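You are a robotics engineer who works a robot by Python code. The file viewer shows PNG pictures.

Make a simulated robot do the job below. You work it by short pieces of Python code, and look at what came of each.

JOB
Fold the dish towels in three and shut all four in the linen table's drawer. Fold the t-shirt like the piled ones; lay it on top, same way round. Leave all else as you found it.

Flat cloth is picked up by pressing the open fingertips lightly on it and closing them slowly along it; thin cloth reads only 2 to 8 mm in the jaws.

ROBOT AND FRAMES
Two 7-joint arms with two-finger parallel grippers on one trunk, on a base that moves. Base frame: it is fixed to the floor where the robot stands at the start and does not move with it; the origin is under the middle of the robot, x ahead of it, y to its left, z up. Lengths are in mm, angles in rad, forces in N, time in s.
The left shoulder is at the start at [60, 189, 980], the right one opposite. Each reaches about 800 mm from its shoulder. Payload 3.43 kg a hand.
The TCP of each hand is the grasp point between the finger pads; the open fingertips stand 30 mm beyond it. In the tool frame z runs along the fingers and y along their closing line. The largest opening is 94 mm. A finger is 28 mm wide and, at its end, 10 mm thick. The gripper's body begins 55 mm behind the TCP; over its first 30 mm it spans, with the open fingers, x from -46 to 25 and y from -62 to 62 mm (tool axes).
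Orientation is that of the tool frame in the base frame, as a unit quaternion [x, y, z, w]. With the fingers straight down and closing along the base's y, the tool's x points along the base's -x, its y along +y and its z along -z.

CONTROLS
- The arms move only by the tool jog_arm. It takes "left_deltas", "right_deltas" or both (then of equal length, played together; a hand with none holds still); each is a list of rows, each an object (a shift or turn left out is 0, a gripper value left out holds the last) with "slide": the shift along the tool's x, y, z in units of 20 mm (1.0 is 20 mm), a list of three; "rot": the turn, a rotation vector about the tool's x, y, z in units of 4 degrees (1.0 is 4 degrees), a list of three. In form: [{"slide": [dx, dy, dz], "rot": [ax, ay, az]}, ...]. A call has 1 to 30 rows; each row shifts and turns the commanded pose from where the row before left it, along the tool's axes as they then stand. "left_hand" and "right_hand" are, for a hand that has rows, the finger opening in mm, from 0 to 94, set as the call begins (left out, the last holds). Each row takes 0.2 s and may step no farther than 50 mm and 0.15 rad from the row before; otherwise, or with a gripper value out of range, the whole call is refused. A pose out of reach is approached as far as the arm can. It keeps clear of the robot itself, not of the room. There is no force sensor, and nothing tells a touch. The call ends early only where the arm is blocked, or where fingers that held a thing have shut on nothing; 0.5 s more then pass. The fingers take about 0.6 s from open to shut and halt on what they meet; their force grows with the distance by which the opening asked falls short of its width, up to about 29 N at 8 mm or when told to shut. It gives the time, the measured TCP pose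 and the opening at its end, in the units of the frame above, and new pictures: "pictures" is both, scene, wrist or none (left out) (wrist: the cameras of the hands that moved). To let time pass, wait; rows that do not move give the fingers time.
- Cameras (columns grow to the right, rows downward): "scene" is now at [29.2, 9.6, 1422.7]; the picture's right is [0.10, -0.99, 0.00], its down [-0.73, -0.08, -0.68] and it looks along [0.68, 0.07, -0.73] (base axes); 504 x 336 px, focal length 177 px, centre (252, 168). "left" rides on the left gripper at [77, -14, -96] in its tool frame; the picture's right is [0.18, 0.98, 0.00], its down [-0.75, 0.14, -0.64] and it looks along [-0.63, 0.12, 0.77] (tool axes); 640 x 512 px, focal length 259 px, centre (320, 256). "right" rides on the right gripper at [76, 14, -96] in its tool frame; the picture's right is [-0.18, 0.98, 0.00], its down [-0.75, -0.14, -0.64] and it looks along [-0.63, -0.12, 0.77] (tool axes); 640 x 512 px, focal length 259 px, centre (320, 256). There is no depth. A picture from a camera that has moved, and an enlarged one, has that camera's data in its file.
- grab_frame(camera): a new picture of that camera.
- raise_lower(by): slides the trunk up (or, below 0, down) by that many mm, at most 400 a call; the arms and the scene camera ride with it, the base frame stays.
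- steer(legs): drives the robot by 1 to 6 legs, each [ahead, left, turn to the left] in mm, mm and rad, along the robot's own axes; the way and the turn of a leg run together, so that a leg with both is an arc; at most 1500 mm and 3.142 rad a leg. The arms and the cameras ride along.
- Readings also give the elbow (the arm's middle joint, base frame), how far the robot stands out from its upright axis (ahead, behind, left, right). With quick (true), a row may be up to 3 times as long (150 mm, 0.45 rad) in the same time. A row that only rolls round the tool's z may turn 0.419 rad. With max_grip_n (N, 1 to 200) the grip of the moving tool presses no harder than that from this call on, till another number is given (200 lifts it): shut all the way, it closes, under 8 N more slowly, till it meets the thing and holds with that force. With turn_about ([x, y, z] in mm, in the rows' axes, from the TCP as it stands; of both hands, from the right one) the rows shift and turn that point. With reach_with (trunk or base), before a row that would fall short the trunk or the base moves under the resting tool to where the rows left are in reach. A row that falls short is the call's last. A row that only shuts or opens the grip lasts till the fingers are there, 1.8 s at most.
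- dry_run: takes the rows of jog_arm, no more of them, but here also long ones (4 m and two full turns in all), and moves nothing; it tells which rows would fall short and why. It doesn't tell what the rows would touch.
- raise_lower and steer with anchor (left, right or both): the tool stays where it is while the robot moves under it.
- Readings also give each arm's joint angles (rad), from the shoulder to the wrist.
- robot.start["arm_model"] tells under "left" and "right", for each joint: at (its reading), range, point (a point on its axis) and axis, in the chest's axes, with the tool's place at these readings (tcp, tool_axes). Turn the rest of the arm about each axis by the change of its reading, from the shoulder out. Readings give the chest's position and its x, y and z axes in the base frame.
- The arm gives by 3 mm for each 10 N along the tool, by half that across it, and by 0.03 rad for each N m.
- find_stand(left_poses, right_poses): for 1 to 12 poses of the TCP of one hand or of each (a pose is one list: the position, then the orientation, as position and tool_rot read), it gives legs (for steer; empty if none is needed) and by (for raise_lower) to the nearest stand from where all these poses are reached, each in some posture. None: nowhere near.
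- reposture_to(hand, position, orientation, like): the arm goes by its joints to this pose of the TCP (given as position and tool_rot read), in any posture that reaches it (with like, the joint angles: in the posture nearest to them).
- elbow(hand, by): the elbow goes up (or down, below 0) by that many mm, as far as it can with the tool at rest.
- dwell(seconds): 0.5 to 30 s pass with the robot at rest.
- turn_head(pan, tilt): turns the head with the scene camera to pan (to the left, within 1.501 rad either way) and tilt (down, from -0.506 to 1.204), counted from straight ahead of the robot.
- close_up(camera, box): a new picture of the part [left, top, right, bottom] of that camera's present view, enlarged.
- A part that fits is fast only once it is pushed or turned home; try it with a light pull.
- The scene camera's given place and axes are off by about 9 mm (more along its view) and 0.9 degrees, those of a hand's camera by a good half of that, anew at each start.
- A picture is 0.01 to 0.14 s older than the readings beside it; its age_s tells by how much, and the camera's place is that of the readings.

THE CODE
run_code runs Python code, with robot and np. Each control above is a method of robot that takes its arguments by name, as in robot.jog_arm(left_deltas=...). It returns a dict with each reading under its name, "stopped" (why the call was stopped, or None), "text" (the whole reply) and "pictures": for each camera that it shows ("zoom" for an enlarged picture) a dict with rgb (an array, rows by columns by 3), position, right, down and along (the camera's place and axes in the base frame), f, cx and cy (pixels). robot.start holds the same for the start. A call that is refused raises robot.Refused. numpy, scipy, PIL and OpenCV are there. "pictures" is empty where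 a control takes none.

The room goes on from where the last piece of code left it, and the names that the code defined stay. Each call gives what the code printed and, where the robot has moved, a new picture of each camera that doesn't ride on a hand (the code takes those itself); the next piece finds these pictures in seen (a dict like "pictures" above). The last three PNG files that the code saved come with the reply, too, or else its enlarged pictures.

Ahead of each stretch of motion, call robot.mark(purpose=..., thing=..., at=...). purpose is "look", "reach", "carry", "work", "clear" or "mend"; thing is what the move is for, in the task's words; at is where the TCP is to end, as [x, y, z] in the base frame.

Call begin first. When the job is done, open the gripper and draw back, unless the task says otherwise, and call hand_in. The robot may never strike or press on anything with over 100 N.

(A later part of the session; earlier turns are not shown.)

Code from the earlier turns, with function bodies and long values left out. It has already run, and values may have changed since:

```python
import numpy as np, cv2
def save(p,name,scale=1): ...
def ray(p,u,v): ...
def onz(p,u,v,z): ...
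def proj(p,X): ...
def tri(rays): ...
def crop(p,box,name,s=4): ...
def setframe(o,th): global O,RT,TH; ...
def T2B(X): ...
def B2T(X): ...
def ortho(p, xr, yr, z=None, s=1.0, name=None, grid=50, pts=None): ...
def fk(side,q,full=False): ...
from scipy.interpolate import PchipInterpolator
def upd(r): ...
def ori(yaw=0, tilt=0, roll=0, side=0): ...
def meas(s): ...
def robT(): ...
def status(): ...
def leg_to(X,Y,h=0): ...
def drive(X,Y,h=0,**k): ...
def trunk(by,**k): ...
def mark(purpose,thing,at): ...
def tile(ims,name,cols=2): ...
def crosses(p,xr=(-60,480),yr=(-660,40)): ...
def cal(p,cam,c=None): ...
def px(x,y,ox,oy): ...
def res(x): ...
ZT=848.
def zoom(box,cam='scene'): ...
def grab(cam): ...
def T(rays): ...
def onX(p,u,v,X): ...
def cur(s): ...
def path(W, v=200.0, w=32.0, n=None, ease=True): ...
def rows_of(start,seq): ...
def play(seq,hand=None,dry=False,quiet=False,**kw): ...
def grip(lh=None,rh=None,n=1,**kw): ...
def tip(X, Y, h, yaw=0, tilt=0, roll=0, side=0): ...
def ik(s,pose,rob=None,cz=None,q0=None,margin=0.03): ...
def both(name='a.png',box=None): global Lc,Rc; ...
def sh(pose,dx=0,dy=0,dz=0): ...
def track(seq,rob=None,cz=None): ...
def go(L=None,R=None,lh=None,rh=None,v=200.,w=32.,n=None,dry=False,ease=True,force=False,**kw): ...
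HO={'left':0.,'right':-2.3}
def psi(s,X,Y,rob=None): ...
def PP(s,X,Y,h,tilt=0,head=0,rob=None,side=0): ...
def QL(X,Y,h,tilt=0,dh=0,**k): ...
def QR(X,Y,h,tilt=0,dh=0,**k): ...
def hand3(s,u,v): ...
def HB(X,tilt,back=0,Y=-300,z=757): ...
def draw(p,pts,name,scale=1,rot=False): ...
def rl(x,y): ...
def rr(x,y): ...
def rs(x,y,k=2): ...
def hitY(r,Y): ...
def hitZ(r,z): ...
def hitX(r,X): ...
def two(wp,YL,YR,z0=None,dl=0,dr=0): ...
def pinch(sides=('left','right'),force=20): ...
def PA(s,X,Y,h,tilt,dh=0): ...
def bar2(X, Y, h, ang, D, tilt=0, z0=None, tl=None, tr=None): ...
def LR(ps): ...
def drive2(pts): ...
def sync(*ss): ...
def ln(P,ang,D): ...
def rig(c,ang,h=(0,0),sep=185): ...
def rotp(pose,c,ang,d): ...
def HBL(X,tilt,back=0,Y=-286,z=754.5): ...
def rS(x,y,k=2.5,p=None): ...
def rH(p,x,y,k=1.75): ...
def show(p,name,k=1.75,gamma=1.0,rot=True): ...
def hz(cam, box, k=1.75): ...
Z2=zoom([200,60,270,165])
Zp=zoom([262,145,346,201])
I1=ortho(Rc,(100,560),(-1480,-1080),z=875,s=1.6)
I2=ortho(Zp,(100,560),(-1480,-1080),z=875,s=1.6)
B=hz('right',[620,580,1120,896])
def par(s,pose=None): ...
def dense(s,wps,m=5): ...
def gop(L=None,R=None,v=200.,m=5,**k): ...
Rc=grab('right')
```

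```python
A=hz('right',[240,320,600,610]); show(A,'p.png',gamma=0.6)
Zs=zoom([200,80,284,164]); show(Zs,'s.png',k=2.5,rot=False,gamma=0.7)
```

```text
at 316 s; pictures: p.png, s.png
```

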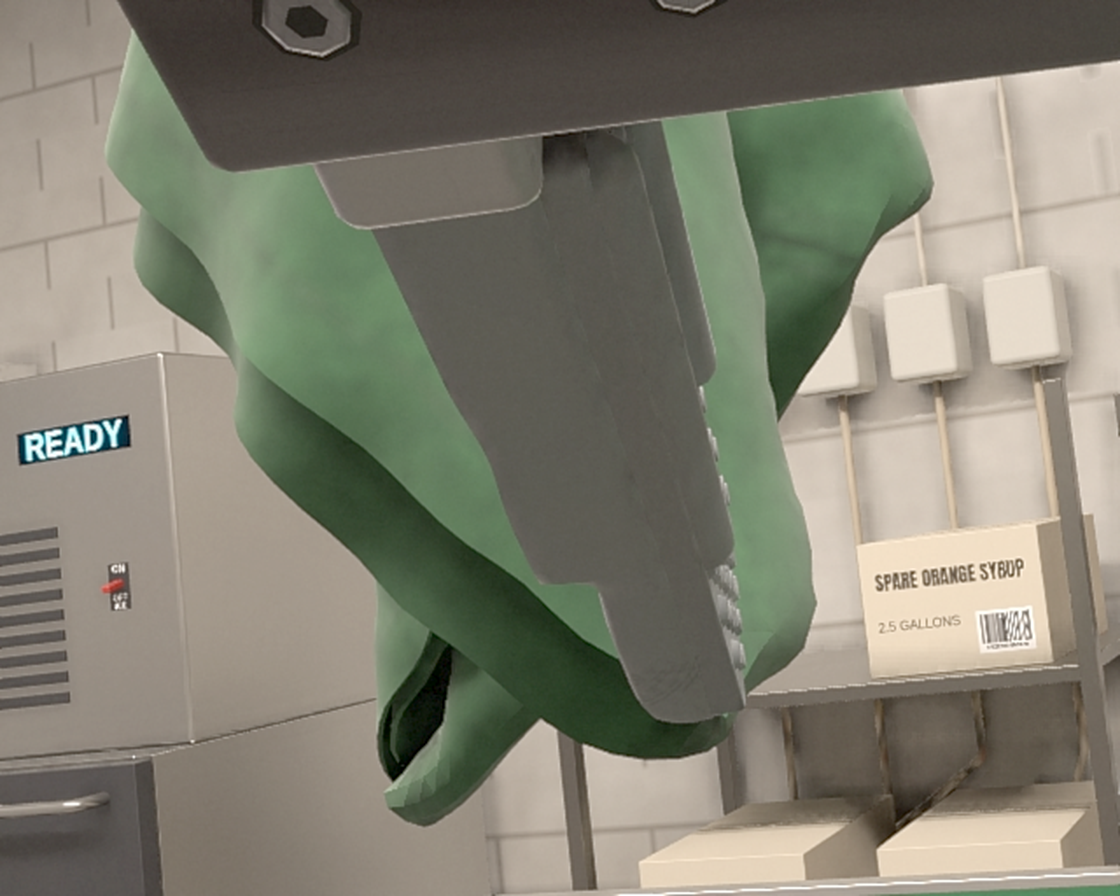

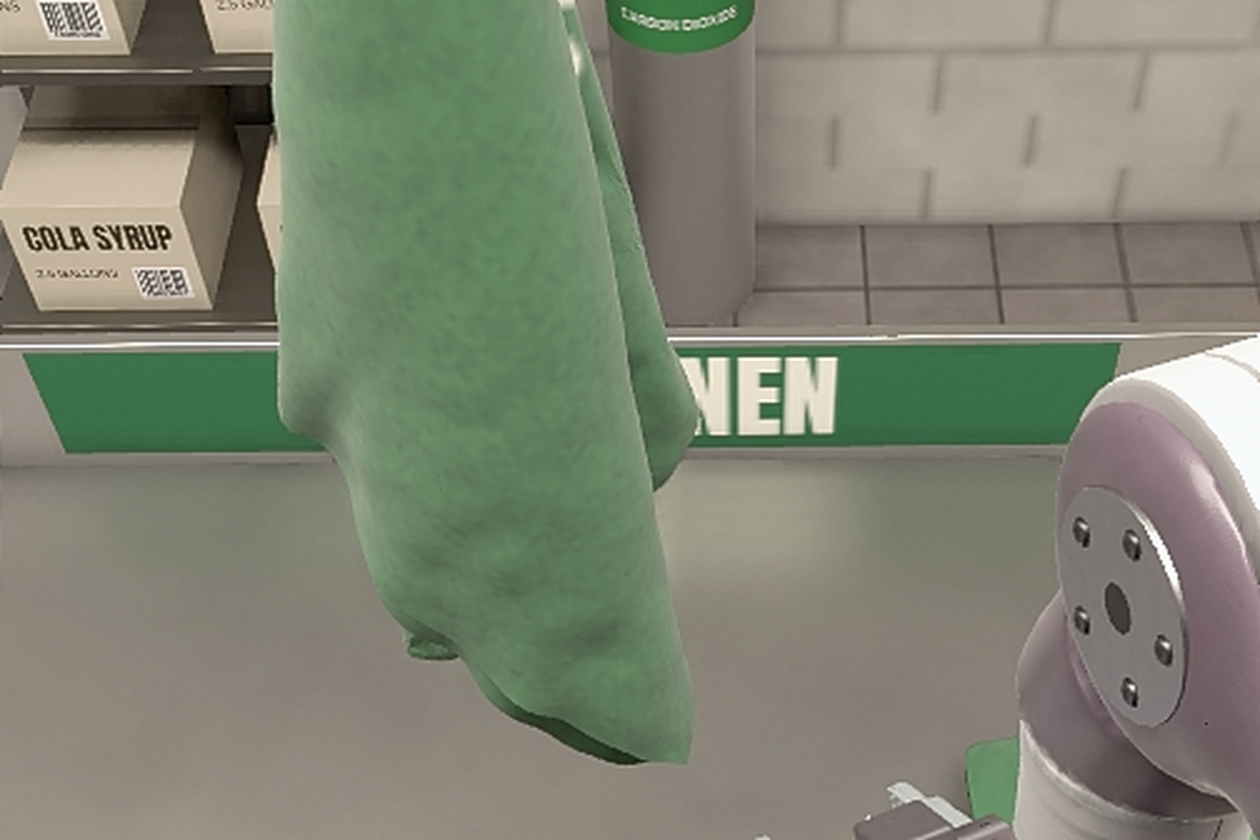

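```python
print('cuff tip',T([rS(435,658),rH(A,412,824)]))
print('cuff left',T([rS(407,645),rH(A,380,760)]))
print('hem low',T([rS(635,764),rH(A,680,757)]))
print('hem corner',T([rS(688,763),rH(A,745,700)]))
print('far lobe',T([rS(697,425),rH(A,933,185)]))
print('left lobe',T([rS(282,415),rH(A,106,160)]))
```

```text
cuff tip (array([ 358.355, -799.419, 1099.418]), array([3.2, 3.2]))
cuff left (array([ 357.186, -788.895, 1115.123]), array([0.4, 0.4]))
hem low (array([ 278.665, -916.817, 1120.964]), array([5.1, 5.1]))
hem corner (array([ 267.504, -941.079, 1133.04 ]), array([1.3, 1.3]))
far lobe (array([ 386.169, -947.355, 1243.053]), array([1.2, 1.2]))
left lobe (array([ 337.625, -753.965, 1283.254]), array([13.8, 13.8]))
at 316 s; pictures: none, as the robot has not moved
```

```python
mark('reach','t-shirt',[358,-797,1117])
gop(R=[(225,-965,225,78,27),(285,-848,222,98,33.5)],rh=70,v=130,w=35)
Rc=grab('right'); show(Rc,'p.png',gamma=0.7)
Zs=zoom([200,100,284,184]); show(Zs,'s.png',k=2.5,rot=False,gamma=0.7)
status()
```

```text
t=318.9 right at [ 259.727 -864.896 1075.1  ] err [-0.501 -0.497 -0.308] rot err [0.2 0.  0.1] w 69.7
t 318.9 robot [-265.396 -983.762   -0.012] chest z 1409.3
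  left [ 298.587 -846.856 1682.6  ] z-axis [ 0.994 -0.105 -0.035] y-axis [ 0.104  0.994 -0.019] w 3.6 q [-0.094, -0.262, 0.487, 1.545, -0.01, -0.166, 0.03]
  right [ 259.727 -864.896 1075.1  ] z-axis [0.825 0.547 0.141] y-axis [-0.553  0.833  0.003] w 69.7 q [-0.59, 1.494, 0.651, 0.81, -0.005, -1.525, 0.005]
at 319 s; pictures: scene, p.png, s.png
```

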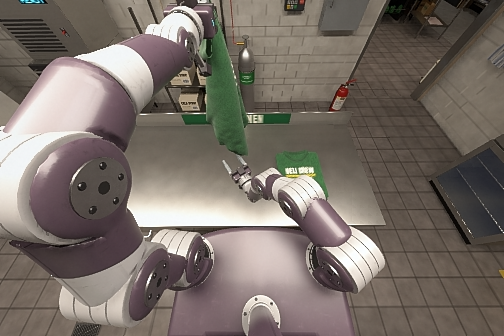

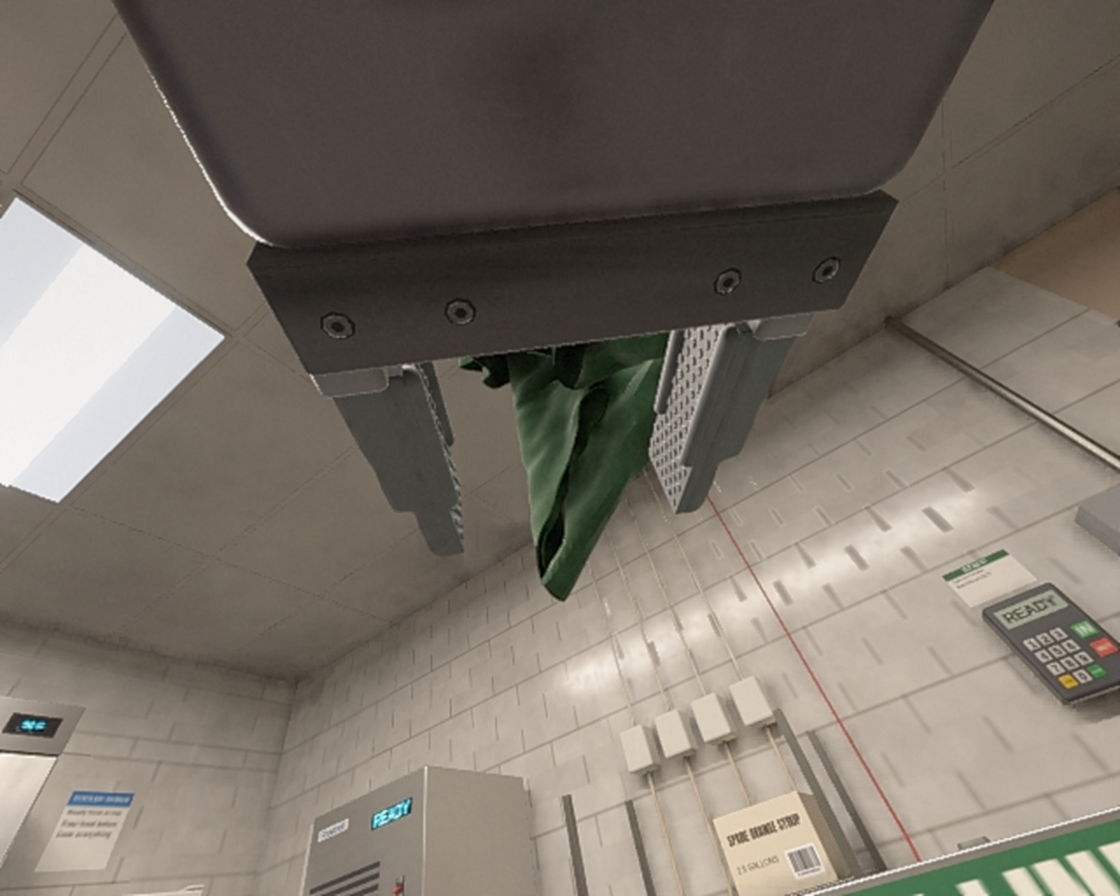

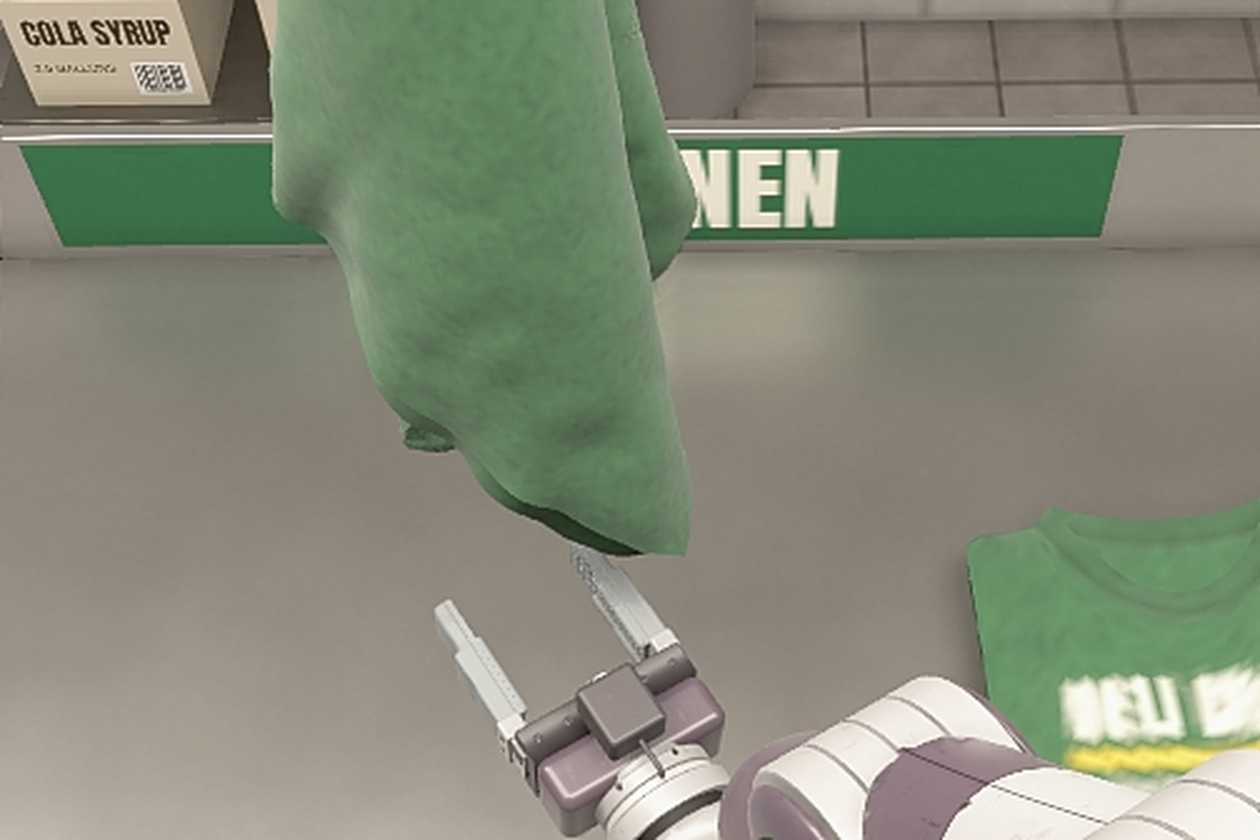

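```python
B=hz('right',[440,330,720,620]); show(B,'p.png',gamma=0.55)
print('tip',T([rS(435,451),rH(Rc,560,600)]), T([rH(A,412,824),rH(Rc,560,600)]))
Zp=zoom([262,140,346,196]); ortho(Zp,(200,560),(-1480,-1080),z=875,s=2,name='o.png')
```

```text
tip (array([ 362.579, -797.992, 1094.668]), array([3.3, 3.3])) (array([ 363.704, -792.392, 1096.512]), array([1.1, 1.1]))
at 319 s; pictures: p.png, o.png
```

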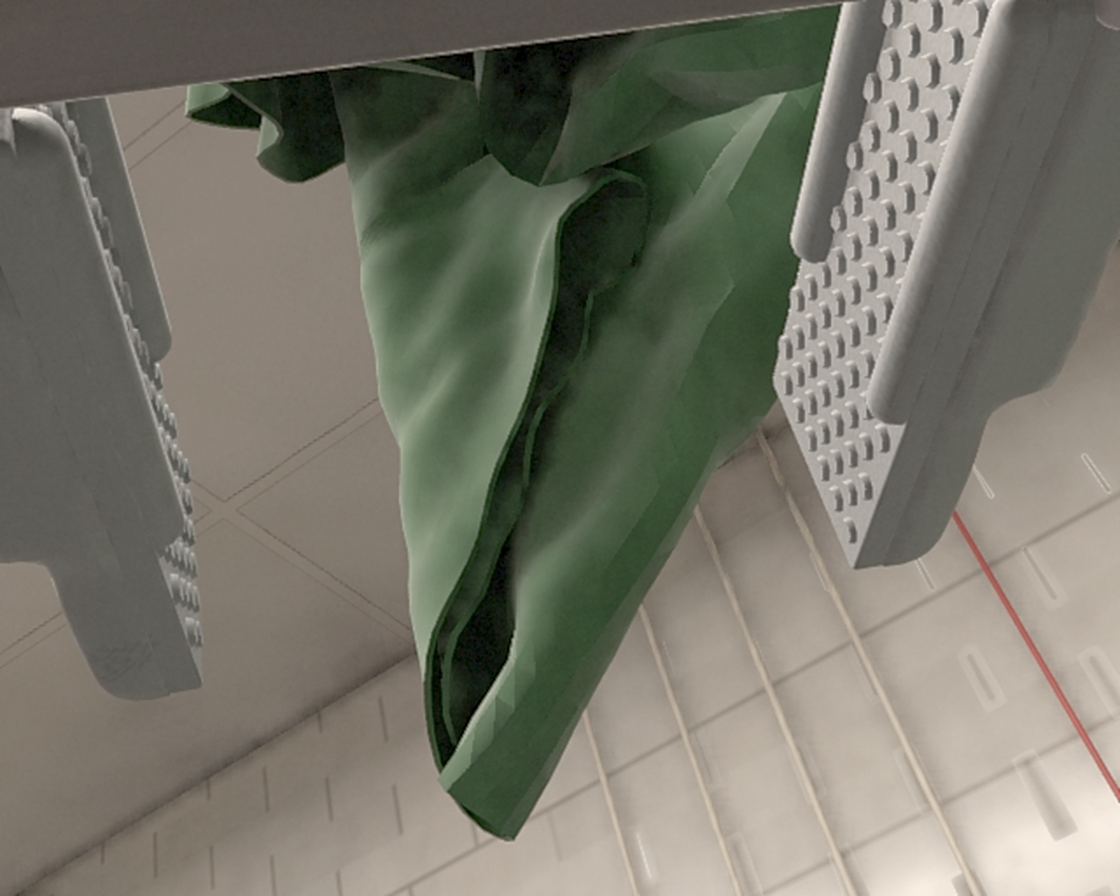

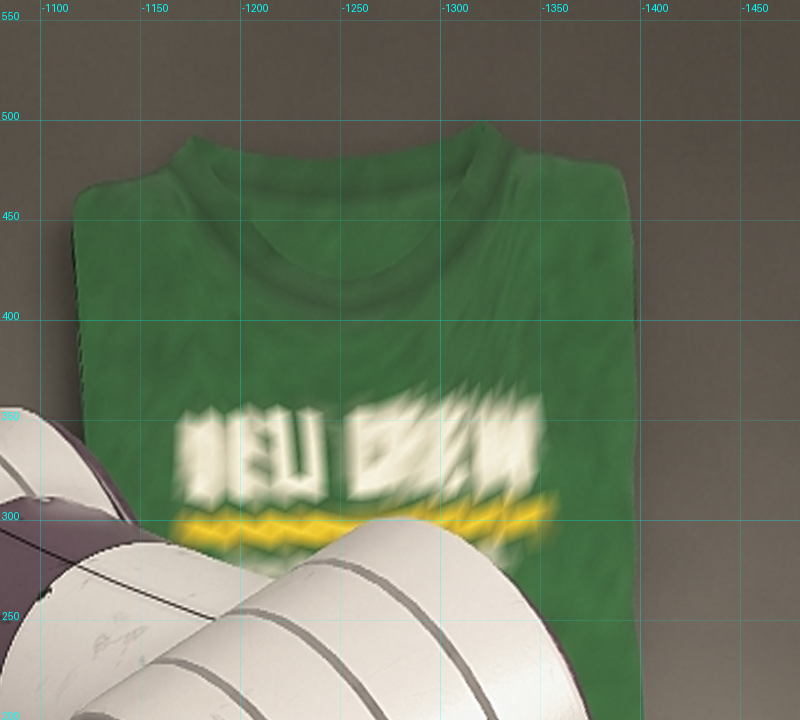

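```python
gop(R=[(345,-807,252,100,33.7),(381,-783,262,100,33.7)],v=[110,70])
B=hz('right',[400,300,760,620]); show(B,'p.png',gamma=0.55)
pinch(('right',),25)
B=hz('right',[400,300,760,620]); show(B,'a.png',gamma=0.55)
```

```text
t=321.6 right at [ 355.414 -800.03  1114.   ] err [-0.979 -0.68  -0.308] rot err [-0.1  0.1 -0. ] w 69.7
t=326.6 right at [ 355.799 -799.529 1114.3  ] err [-0.594 -0.178 -0.008] rot err [-0.1 -0.3  0. ] w 5.2
t=327.2 right at [ 355.472 -800.474 1115.2  ] err [-0.921 -1.123  0.892] rot err [-0.2 -0.1  0. ] w 4.2
at 327 s; pictures: scene, p.png, a.png
```

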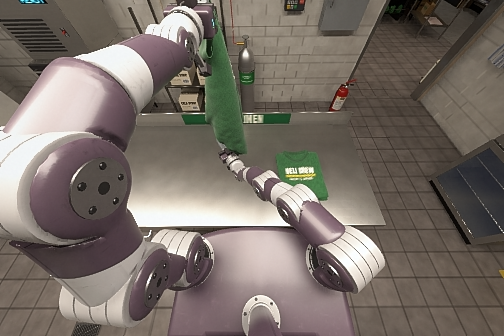

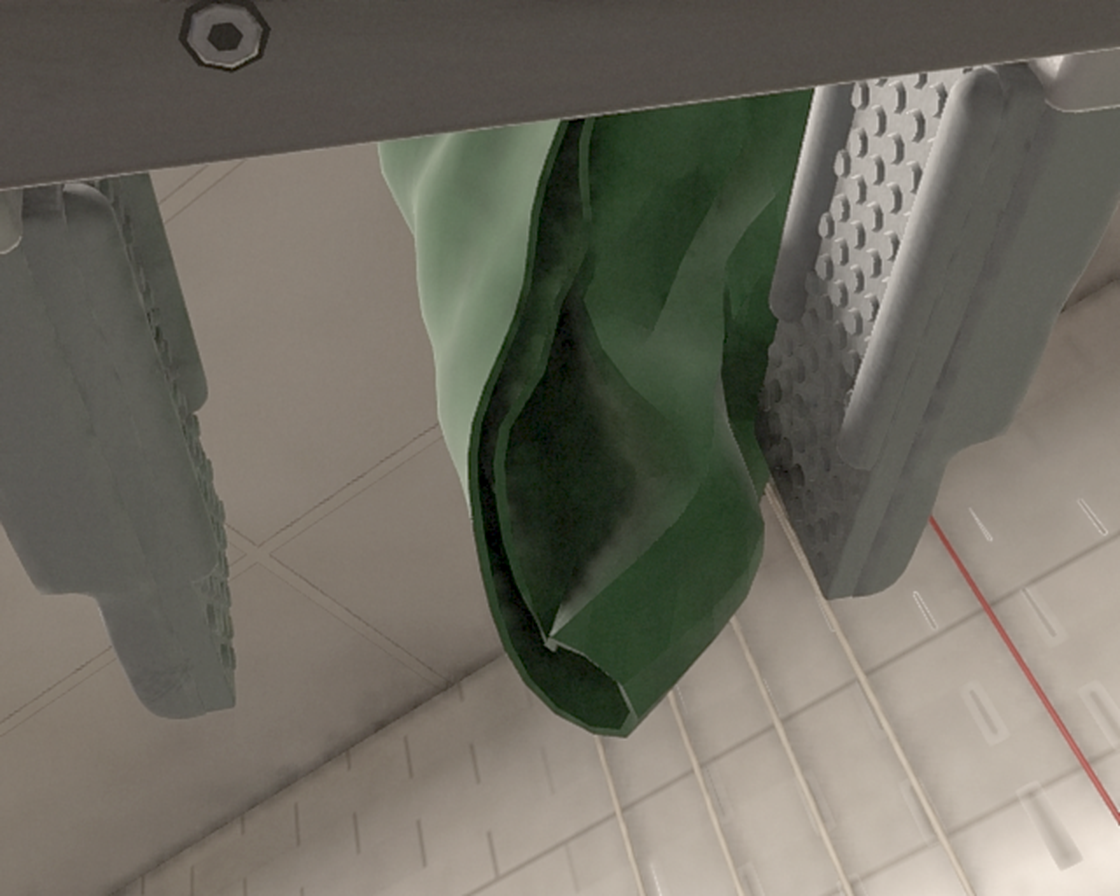

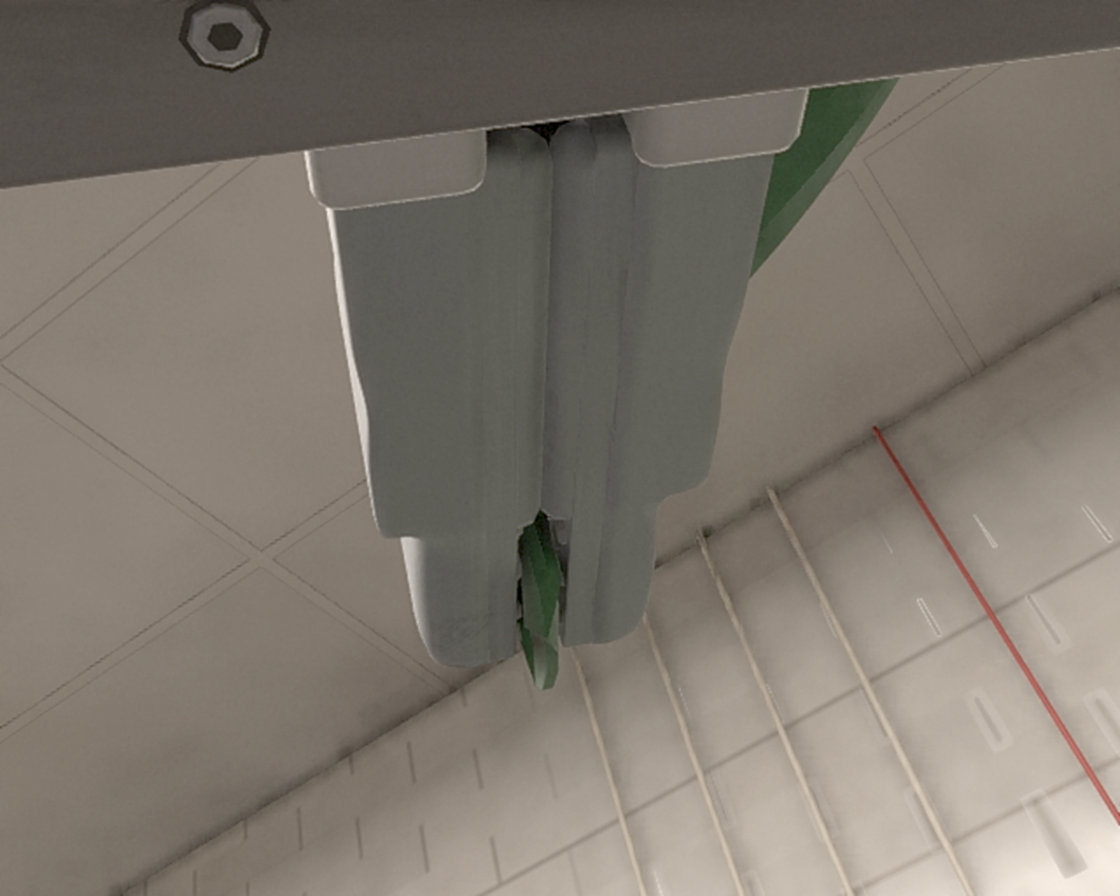

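```python
mark('work','t-shirt',[290,-1230,1565])
Lw=[(330,-745,805,87,-12),(330,-705,760,85,-35),(320,-705,725,82,-60),(320,-725,705,78,-85)]
Rw=[(372,-830,275,98,38),(345,-960,312,93,50),(322,-1110,440,86,68),(320,-1235,705,78,85)]
gop(L=Lw,R=Rw,v=[130,170,200,200],w=45,max_grip_n=25)
S=grab('scene'); show(S,'s.png',k=2.4,rot=False,gamma=0.85)
both('a.png')
status()
```

```text
t=332.8 left at [ 290.012 -730.53  1561.2  ] err [-0.907 -1.603  1.412] rot err [-0.  -0.2 -0.1] w 2.9
t=332.8 right at [  290.029 -1232.265  1556.2  ] err [-0.824 -0.67  -1.078] rot err [0.1 0.1 0.1] w 4.2
t 332.8 robot [-265.396 -983.762   -0.012] chest z 1409.4
  left [ 290.012 -730.53  1561.2  ] z-axis [ 0.97   0.129 -0.205] y-axis [ 0.209 -0.019  0.978] w 2.9 q [0.141, -0.284, 0.639, 1.7, 0.003, -0.274, -1.62]
  right [  290.029 -1232.265  1556.2  ] z-axis [ 0.972 -0.111 -0.209] y-axis [-0.211 -0.004 -0.977] w 4.2 q [0.112, -0.147, 0.412, 1.85, -0.023, -0.335, -1.578]
at 333 s; pictures: scene, s.png, a.png
```

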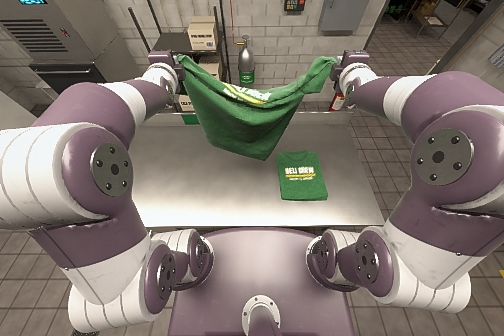

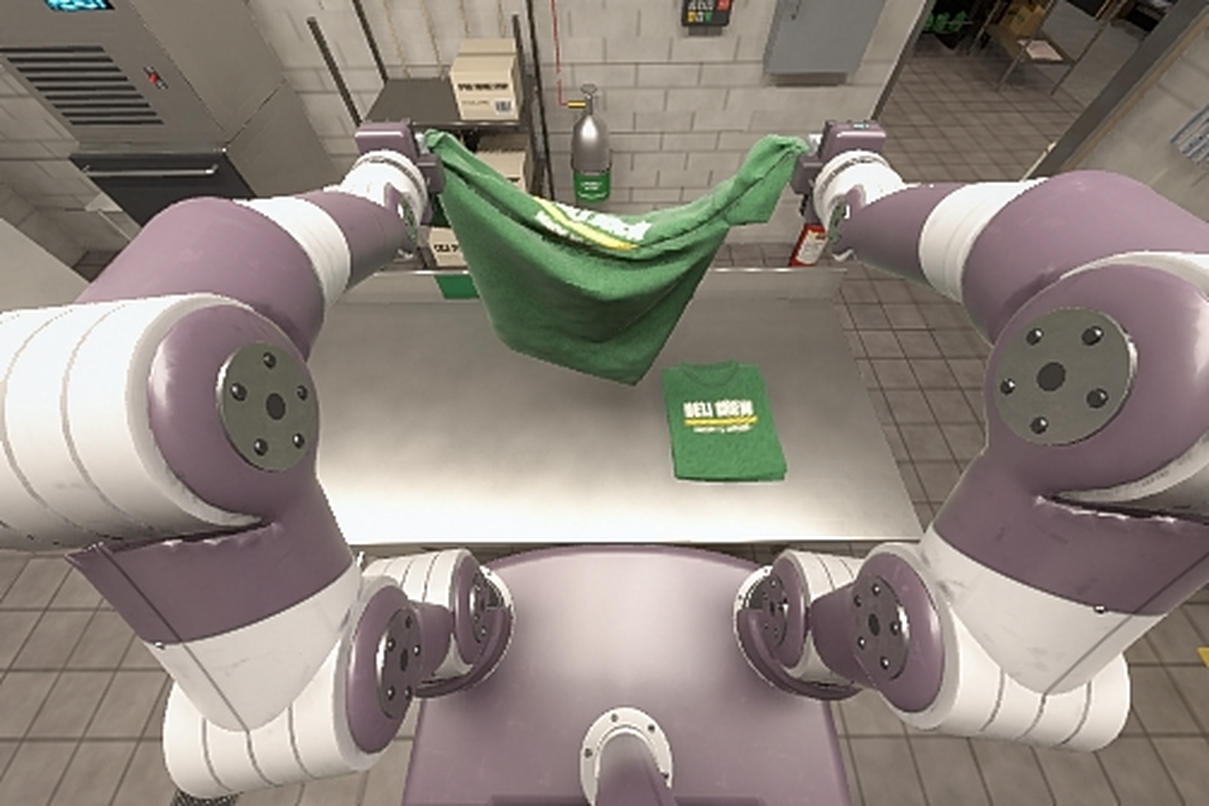

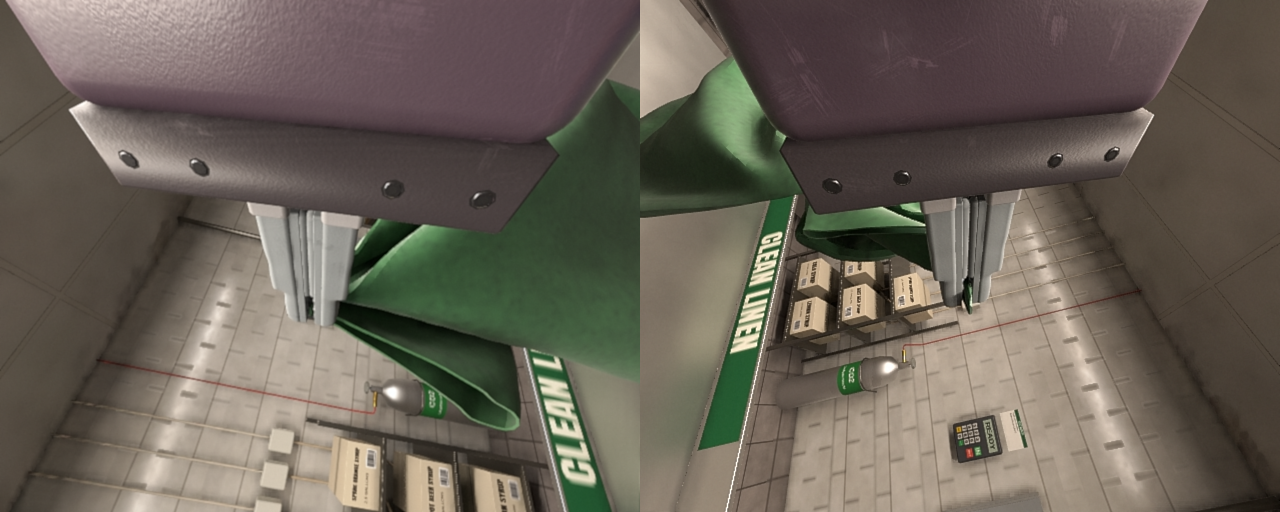

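```python
Zs=zoom([165,45,345,165]); show(Zs,'s.png',k=2.5,rot=False,gamma=0.7)
Z2=zoom([195,100,295,167]); show(Z2,'p.png',k=2.5,rot=False,gamma=0.6)
Zp=zoom([262,144,352,204]); ortho(Zp,(100,540),(-1460,-1080),z=875,s=2,name='o.png')
for p in [(637,385),(500,342),(640,245),(590,215),(765,222)]: print(p,hitX(ray(S,p[0]/2.4,p[1]/2.4),310).round())
```

```text
(637, 385) [  310. -1035.  1025.]
(500, 342) [ 310. -751. 1181.]
(640, 245) [  310. -1019.  1409.]
(590, 215) [ 310. -943. 1461.]
(765, 222) [  310. -1200.  1446.]
at 334 s; pictures: s.png, p.png, o.png
```

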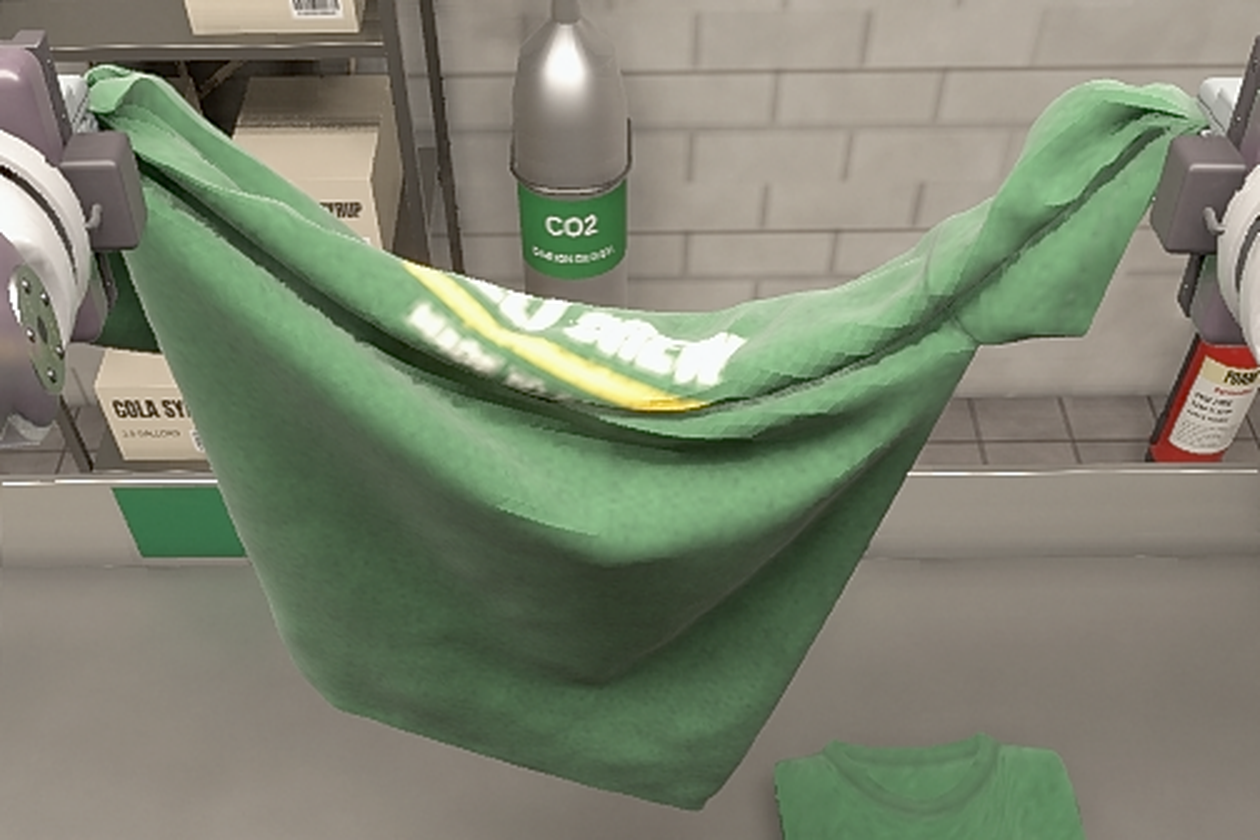

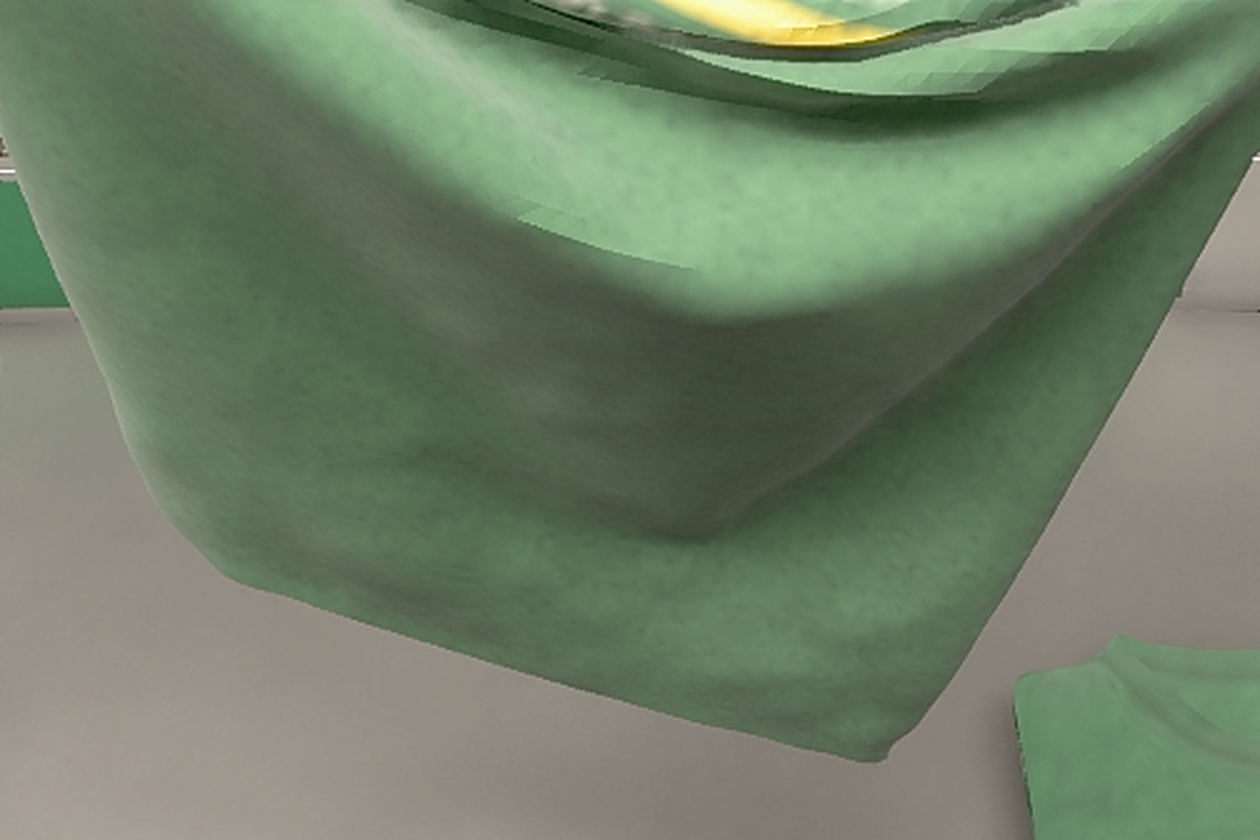

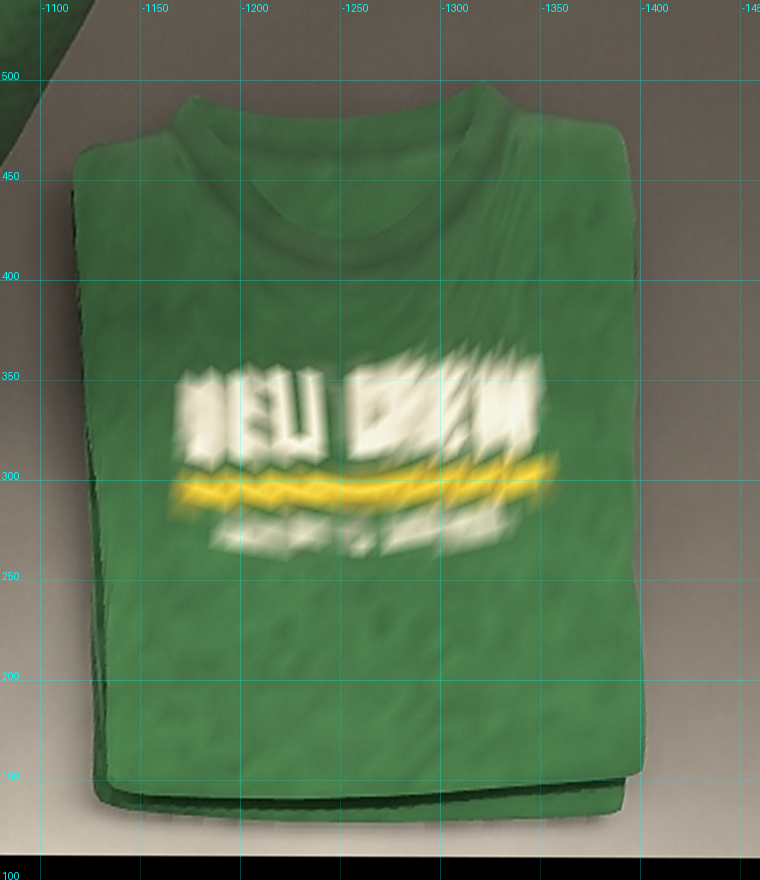

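```python
mark('carry','t-shirt',[325,-400,1560])
r=drive(-230,-660); status()
Yc=robT()[1]
wp=[(480,600,74),(555,490,68),(490,385,55),(325,210,28),(150,32,4)]
Lw=[(x,Yc+272,h,t,-88) for x,h,t in wp]; Rw=[(x,Yc-272,h,t,88) for x,h,t in wp]
gop(L=Lw,R=Rw,v=200,dry=True)
```

```text
t 336.4 robot [-233.422 -659.647    0.005] chest z 1409.2
  left [ 321.047 -402.343 1562.3  ] z-axis [ 0.968  0.143 -0.205] y-axis [ 0.21  -0.019  0.978] w 2.9 q [0.141, -0.284, 0.637, 1.7, 0.002, -0.274, -1.62]
  right [ 327.834 -904.454 1556.1  ] z-axis [ 0.973 -0.097 -0.21 ] y-axis [-0.212 -0.003 -0.977] w 4.2 q [0.112, -0.145, 0.41, 1.85, -0.023, -0.333, -1.578]
dry 24 rows: every row is in reach
left j5 [ 0. -0. -0. -0. -0. -0. -0. -0. -0. -0. -0. -0. -0. -0. -0. -0. -0. -0. -0. -0. -0. -0. -0. -0.] 
   j6 [-0.3 -0.3 -0.3 -0.3 -0.3 -0.3 -0.2 -0.2 -0.2 -0.2 -0.2 -0.2 -0.2 -0.2 -0.2 -0.1 -0.1 -0.1 -0.1 -0.1 -0.1 -0.1 -0.1 -0.1] 
   end [ 0.248  1.138  0.821  1.17  -0.006 -0.056 -1.783  0.   ]
right j5 [-0.  0.  0.  0.  0.  0.  0.  0.  0.  0.  0.  0.  0.  0.  0.  0.  0.  0.  0.  0.  0.  0.  0.  0.] 
   j6 [-0.4 -0.4 -0.4 -0.4 -0.4 -0.3 -0.3 -0.3 -0.2 -0.3 -0.3 -0.2 -0.2 -0.2 -0.2 -0.2 -0.2 -0.2 -0.2 -0.2 -0.2 -0.1 -0.1 -0.1] 
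   end [ 0.259  1.224  0.646  1.313  0.007 -0.11  -1.797  0.   ]
at 336 s; pictures: scene
```

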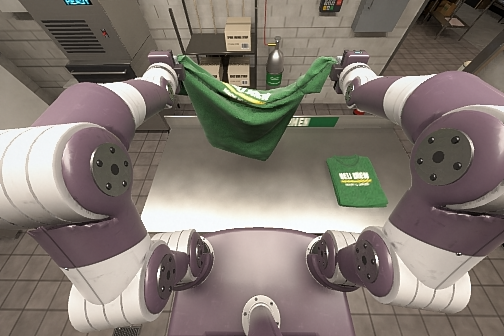

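```python
mark('work','t-shirt',[150,Yc+272,ZT+62])
gop(L=Lw,R=Rw,v=[170,170,190,220,200])
S=grab('scene'); show(S,'s.png',k=2.4,rot=False,gamma=0.85)
Zs=zoom([180,110,330,210]); ortho(Zs,(50,750),(-1050,-270),z=855,s=1.4,name='o.png')
both('a.png')
```

```text
t=342.7 left at [ 147.774 -386.992  910.1  ] err [-0.198  1.173 -0.006] rot err [ 0.1 -0.1 -0.2] w 2.6
t=342.7 right at [ 149.414 -927.935  908.4  ] err [1.439 3.186 0.592] rot err [-0.  -0.3  0.3] w 4.2
at 344 s; pictures: scene, s.png, o.png, a.png
```

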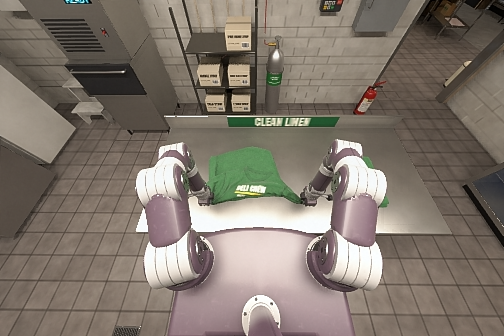

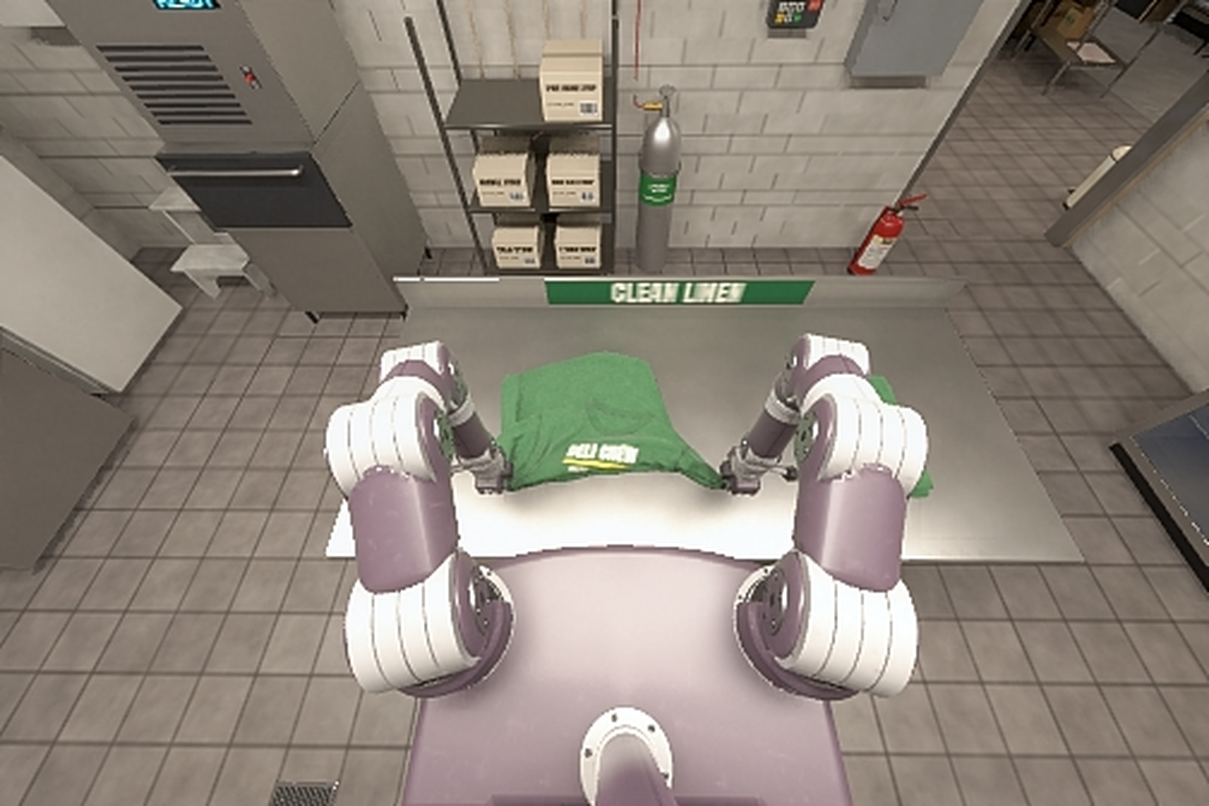

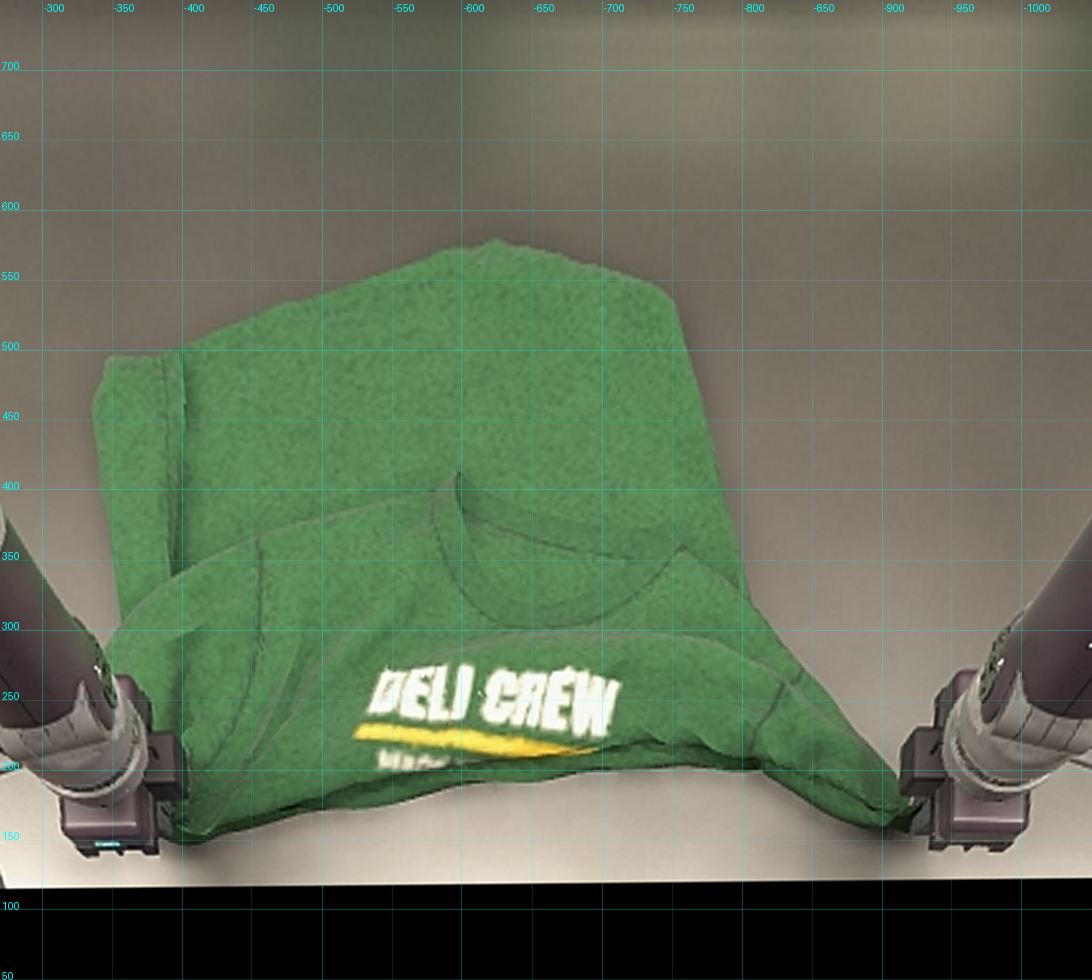

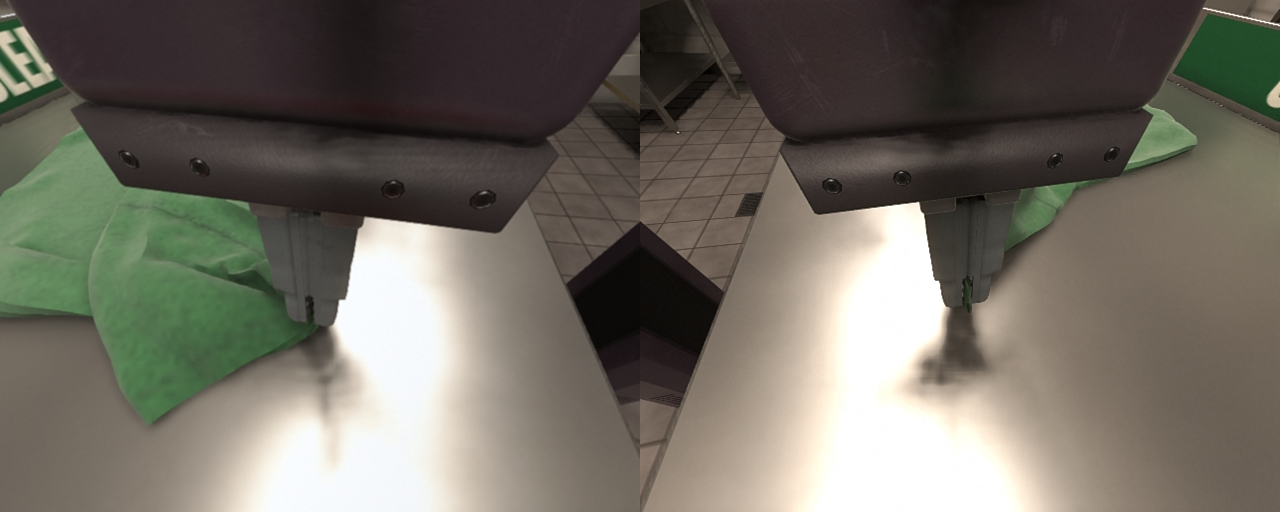

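```python
mark('reach','t-shirt',[360,-455,ZT+40])
gop(L=[(150,Yc+272,26,4,-88)],R=[(150,Yc-272,26,4,88)],lh=36,rh=36,n=3,max_grip_n=25)
gop(L=[(165,-385,85,4,-86),(290,-425,85,3,-79),(358,-452,50,2,-74)],R=[(155,-935,80,4,82),(220,-880,80,2,58),(256,-838,50,0,45)],v=[140,190,140],w=45)
Zs=zoom([180,125,330,225]); ortho(Zs,(50,650),(-1050,-230),z=855,s=1.4,name='o.png')
Lc=grab('left');Rc=grab('right'); tile([show(Lc,None,1,0.8),show(Rc,None,1,0.8)],'a.png')
```

```text
t=345.0 left at [ 147.936 -386.159  903.8  ] err [-0.037  2.006 -0.306] rot err [ 0.   0.  -0.2] w 35.6
t=345.0 right at [ 149.055 -928.298  902.8  ] err [1.081 2.823 0.991] rot err [-0.  -0.1  0.3] w 36.1
t=348.1 left at [ 357.609 -449.69   926.5  ] err [ 0.656  2.346 -1.583] rot err [-0.   0.4  0.1] w 35.6
t=348.1 right at [ 257.078 -834.708  926.1  ] err [1.078 3.292 0.4  ] rot err [-0.  -0.2 -0.2] w 36.1
at 348 s; pictures: scene, o.png, a.png
```

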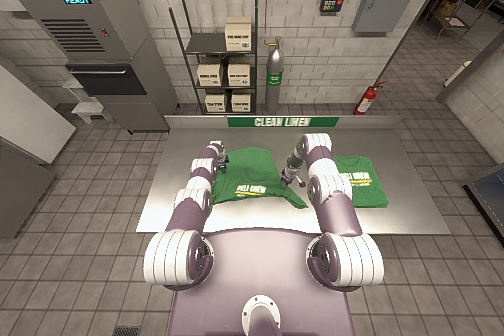

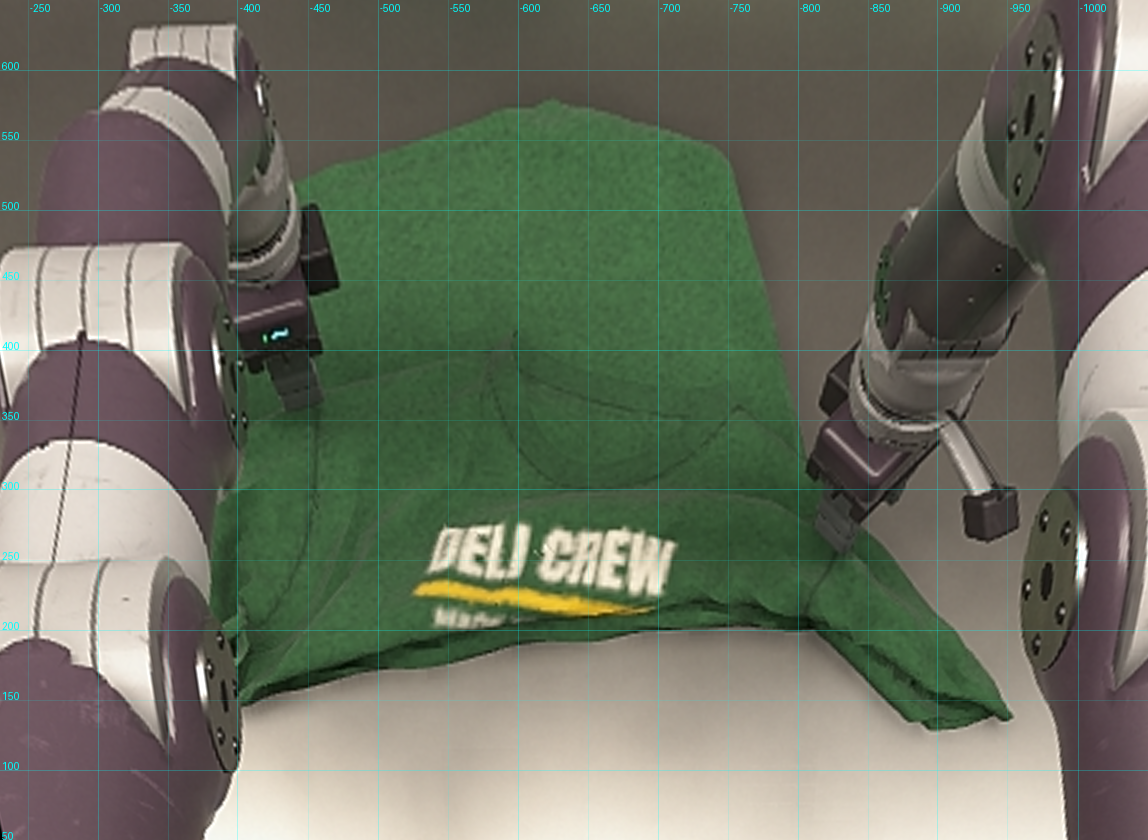

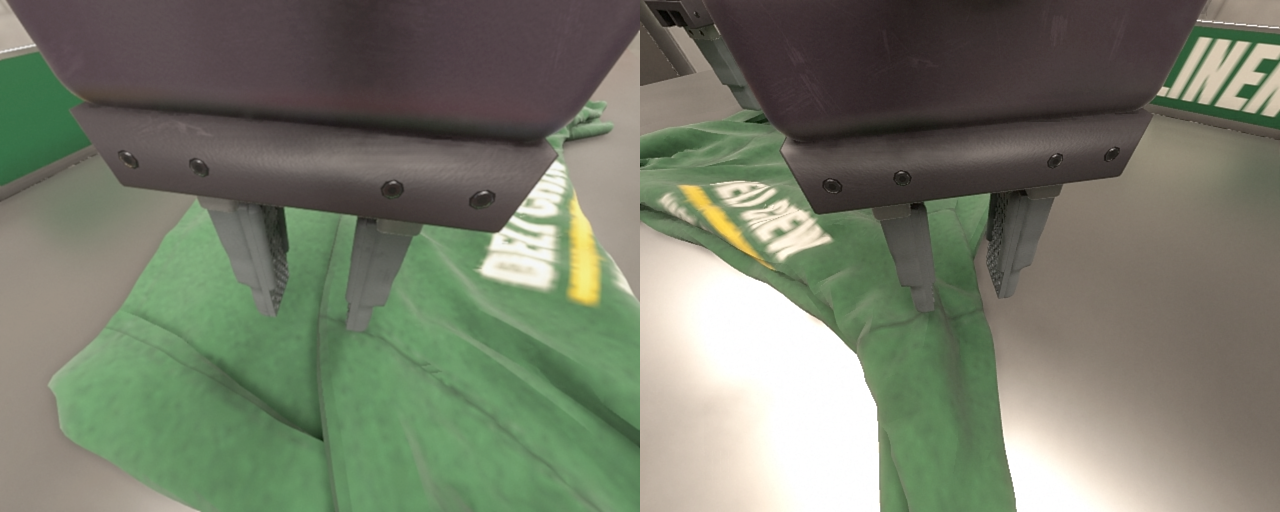

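```python
def enh(p,name,k=1.75,rot=True,clip=3.0):
    lab=cv2.cvtColor(p['rgb'],cv2.COLOR_RGB2LAB); lab[...,0]=cv2.createCLAHE(clip,(4,4)).apply(cv2.GaussianBlur(lab[...,0],(0,0),0.7))
    return show(dict(rgb=cv2.cvtColor(lab,cv2.COLOR_LAB2RGB)),name,k,1.0,rot)
A=hz('left',[220,220,445,400],k=1); enh(A,'a.png')
B=hz('right',[200,220,425,400],k=1); enh(B,'p.png')
Z3=zoom([205,150,289,206]); enh(Z3,'s.png',2.5,False)
```

```text
at 348 s; pictures: a.png, p.png, s.png
```

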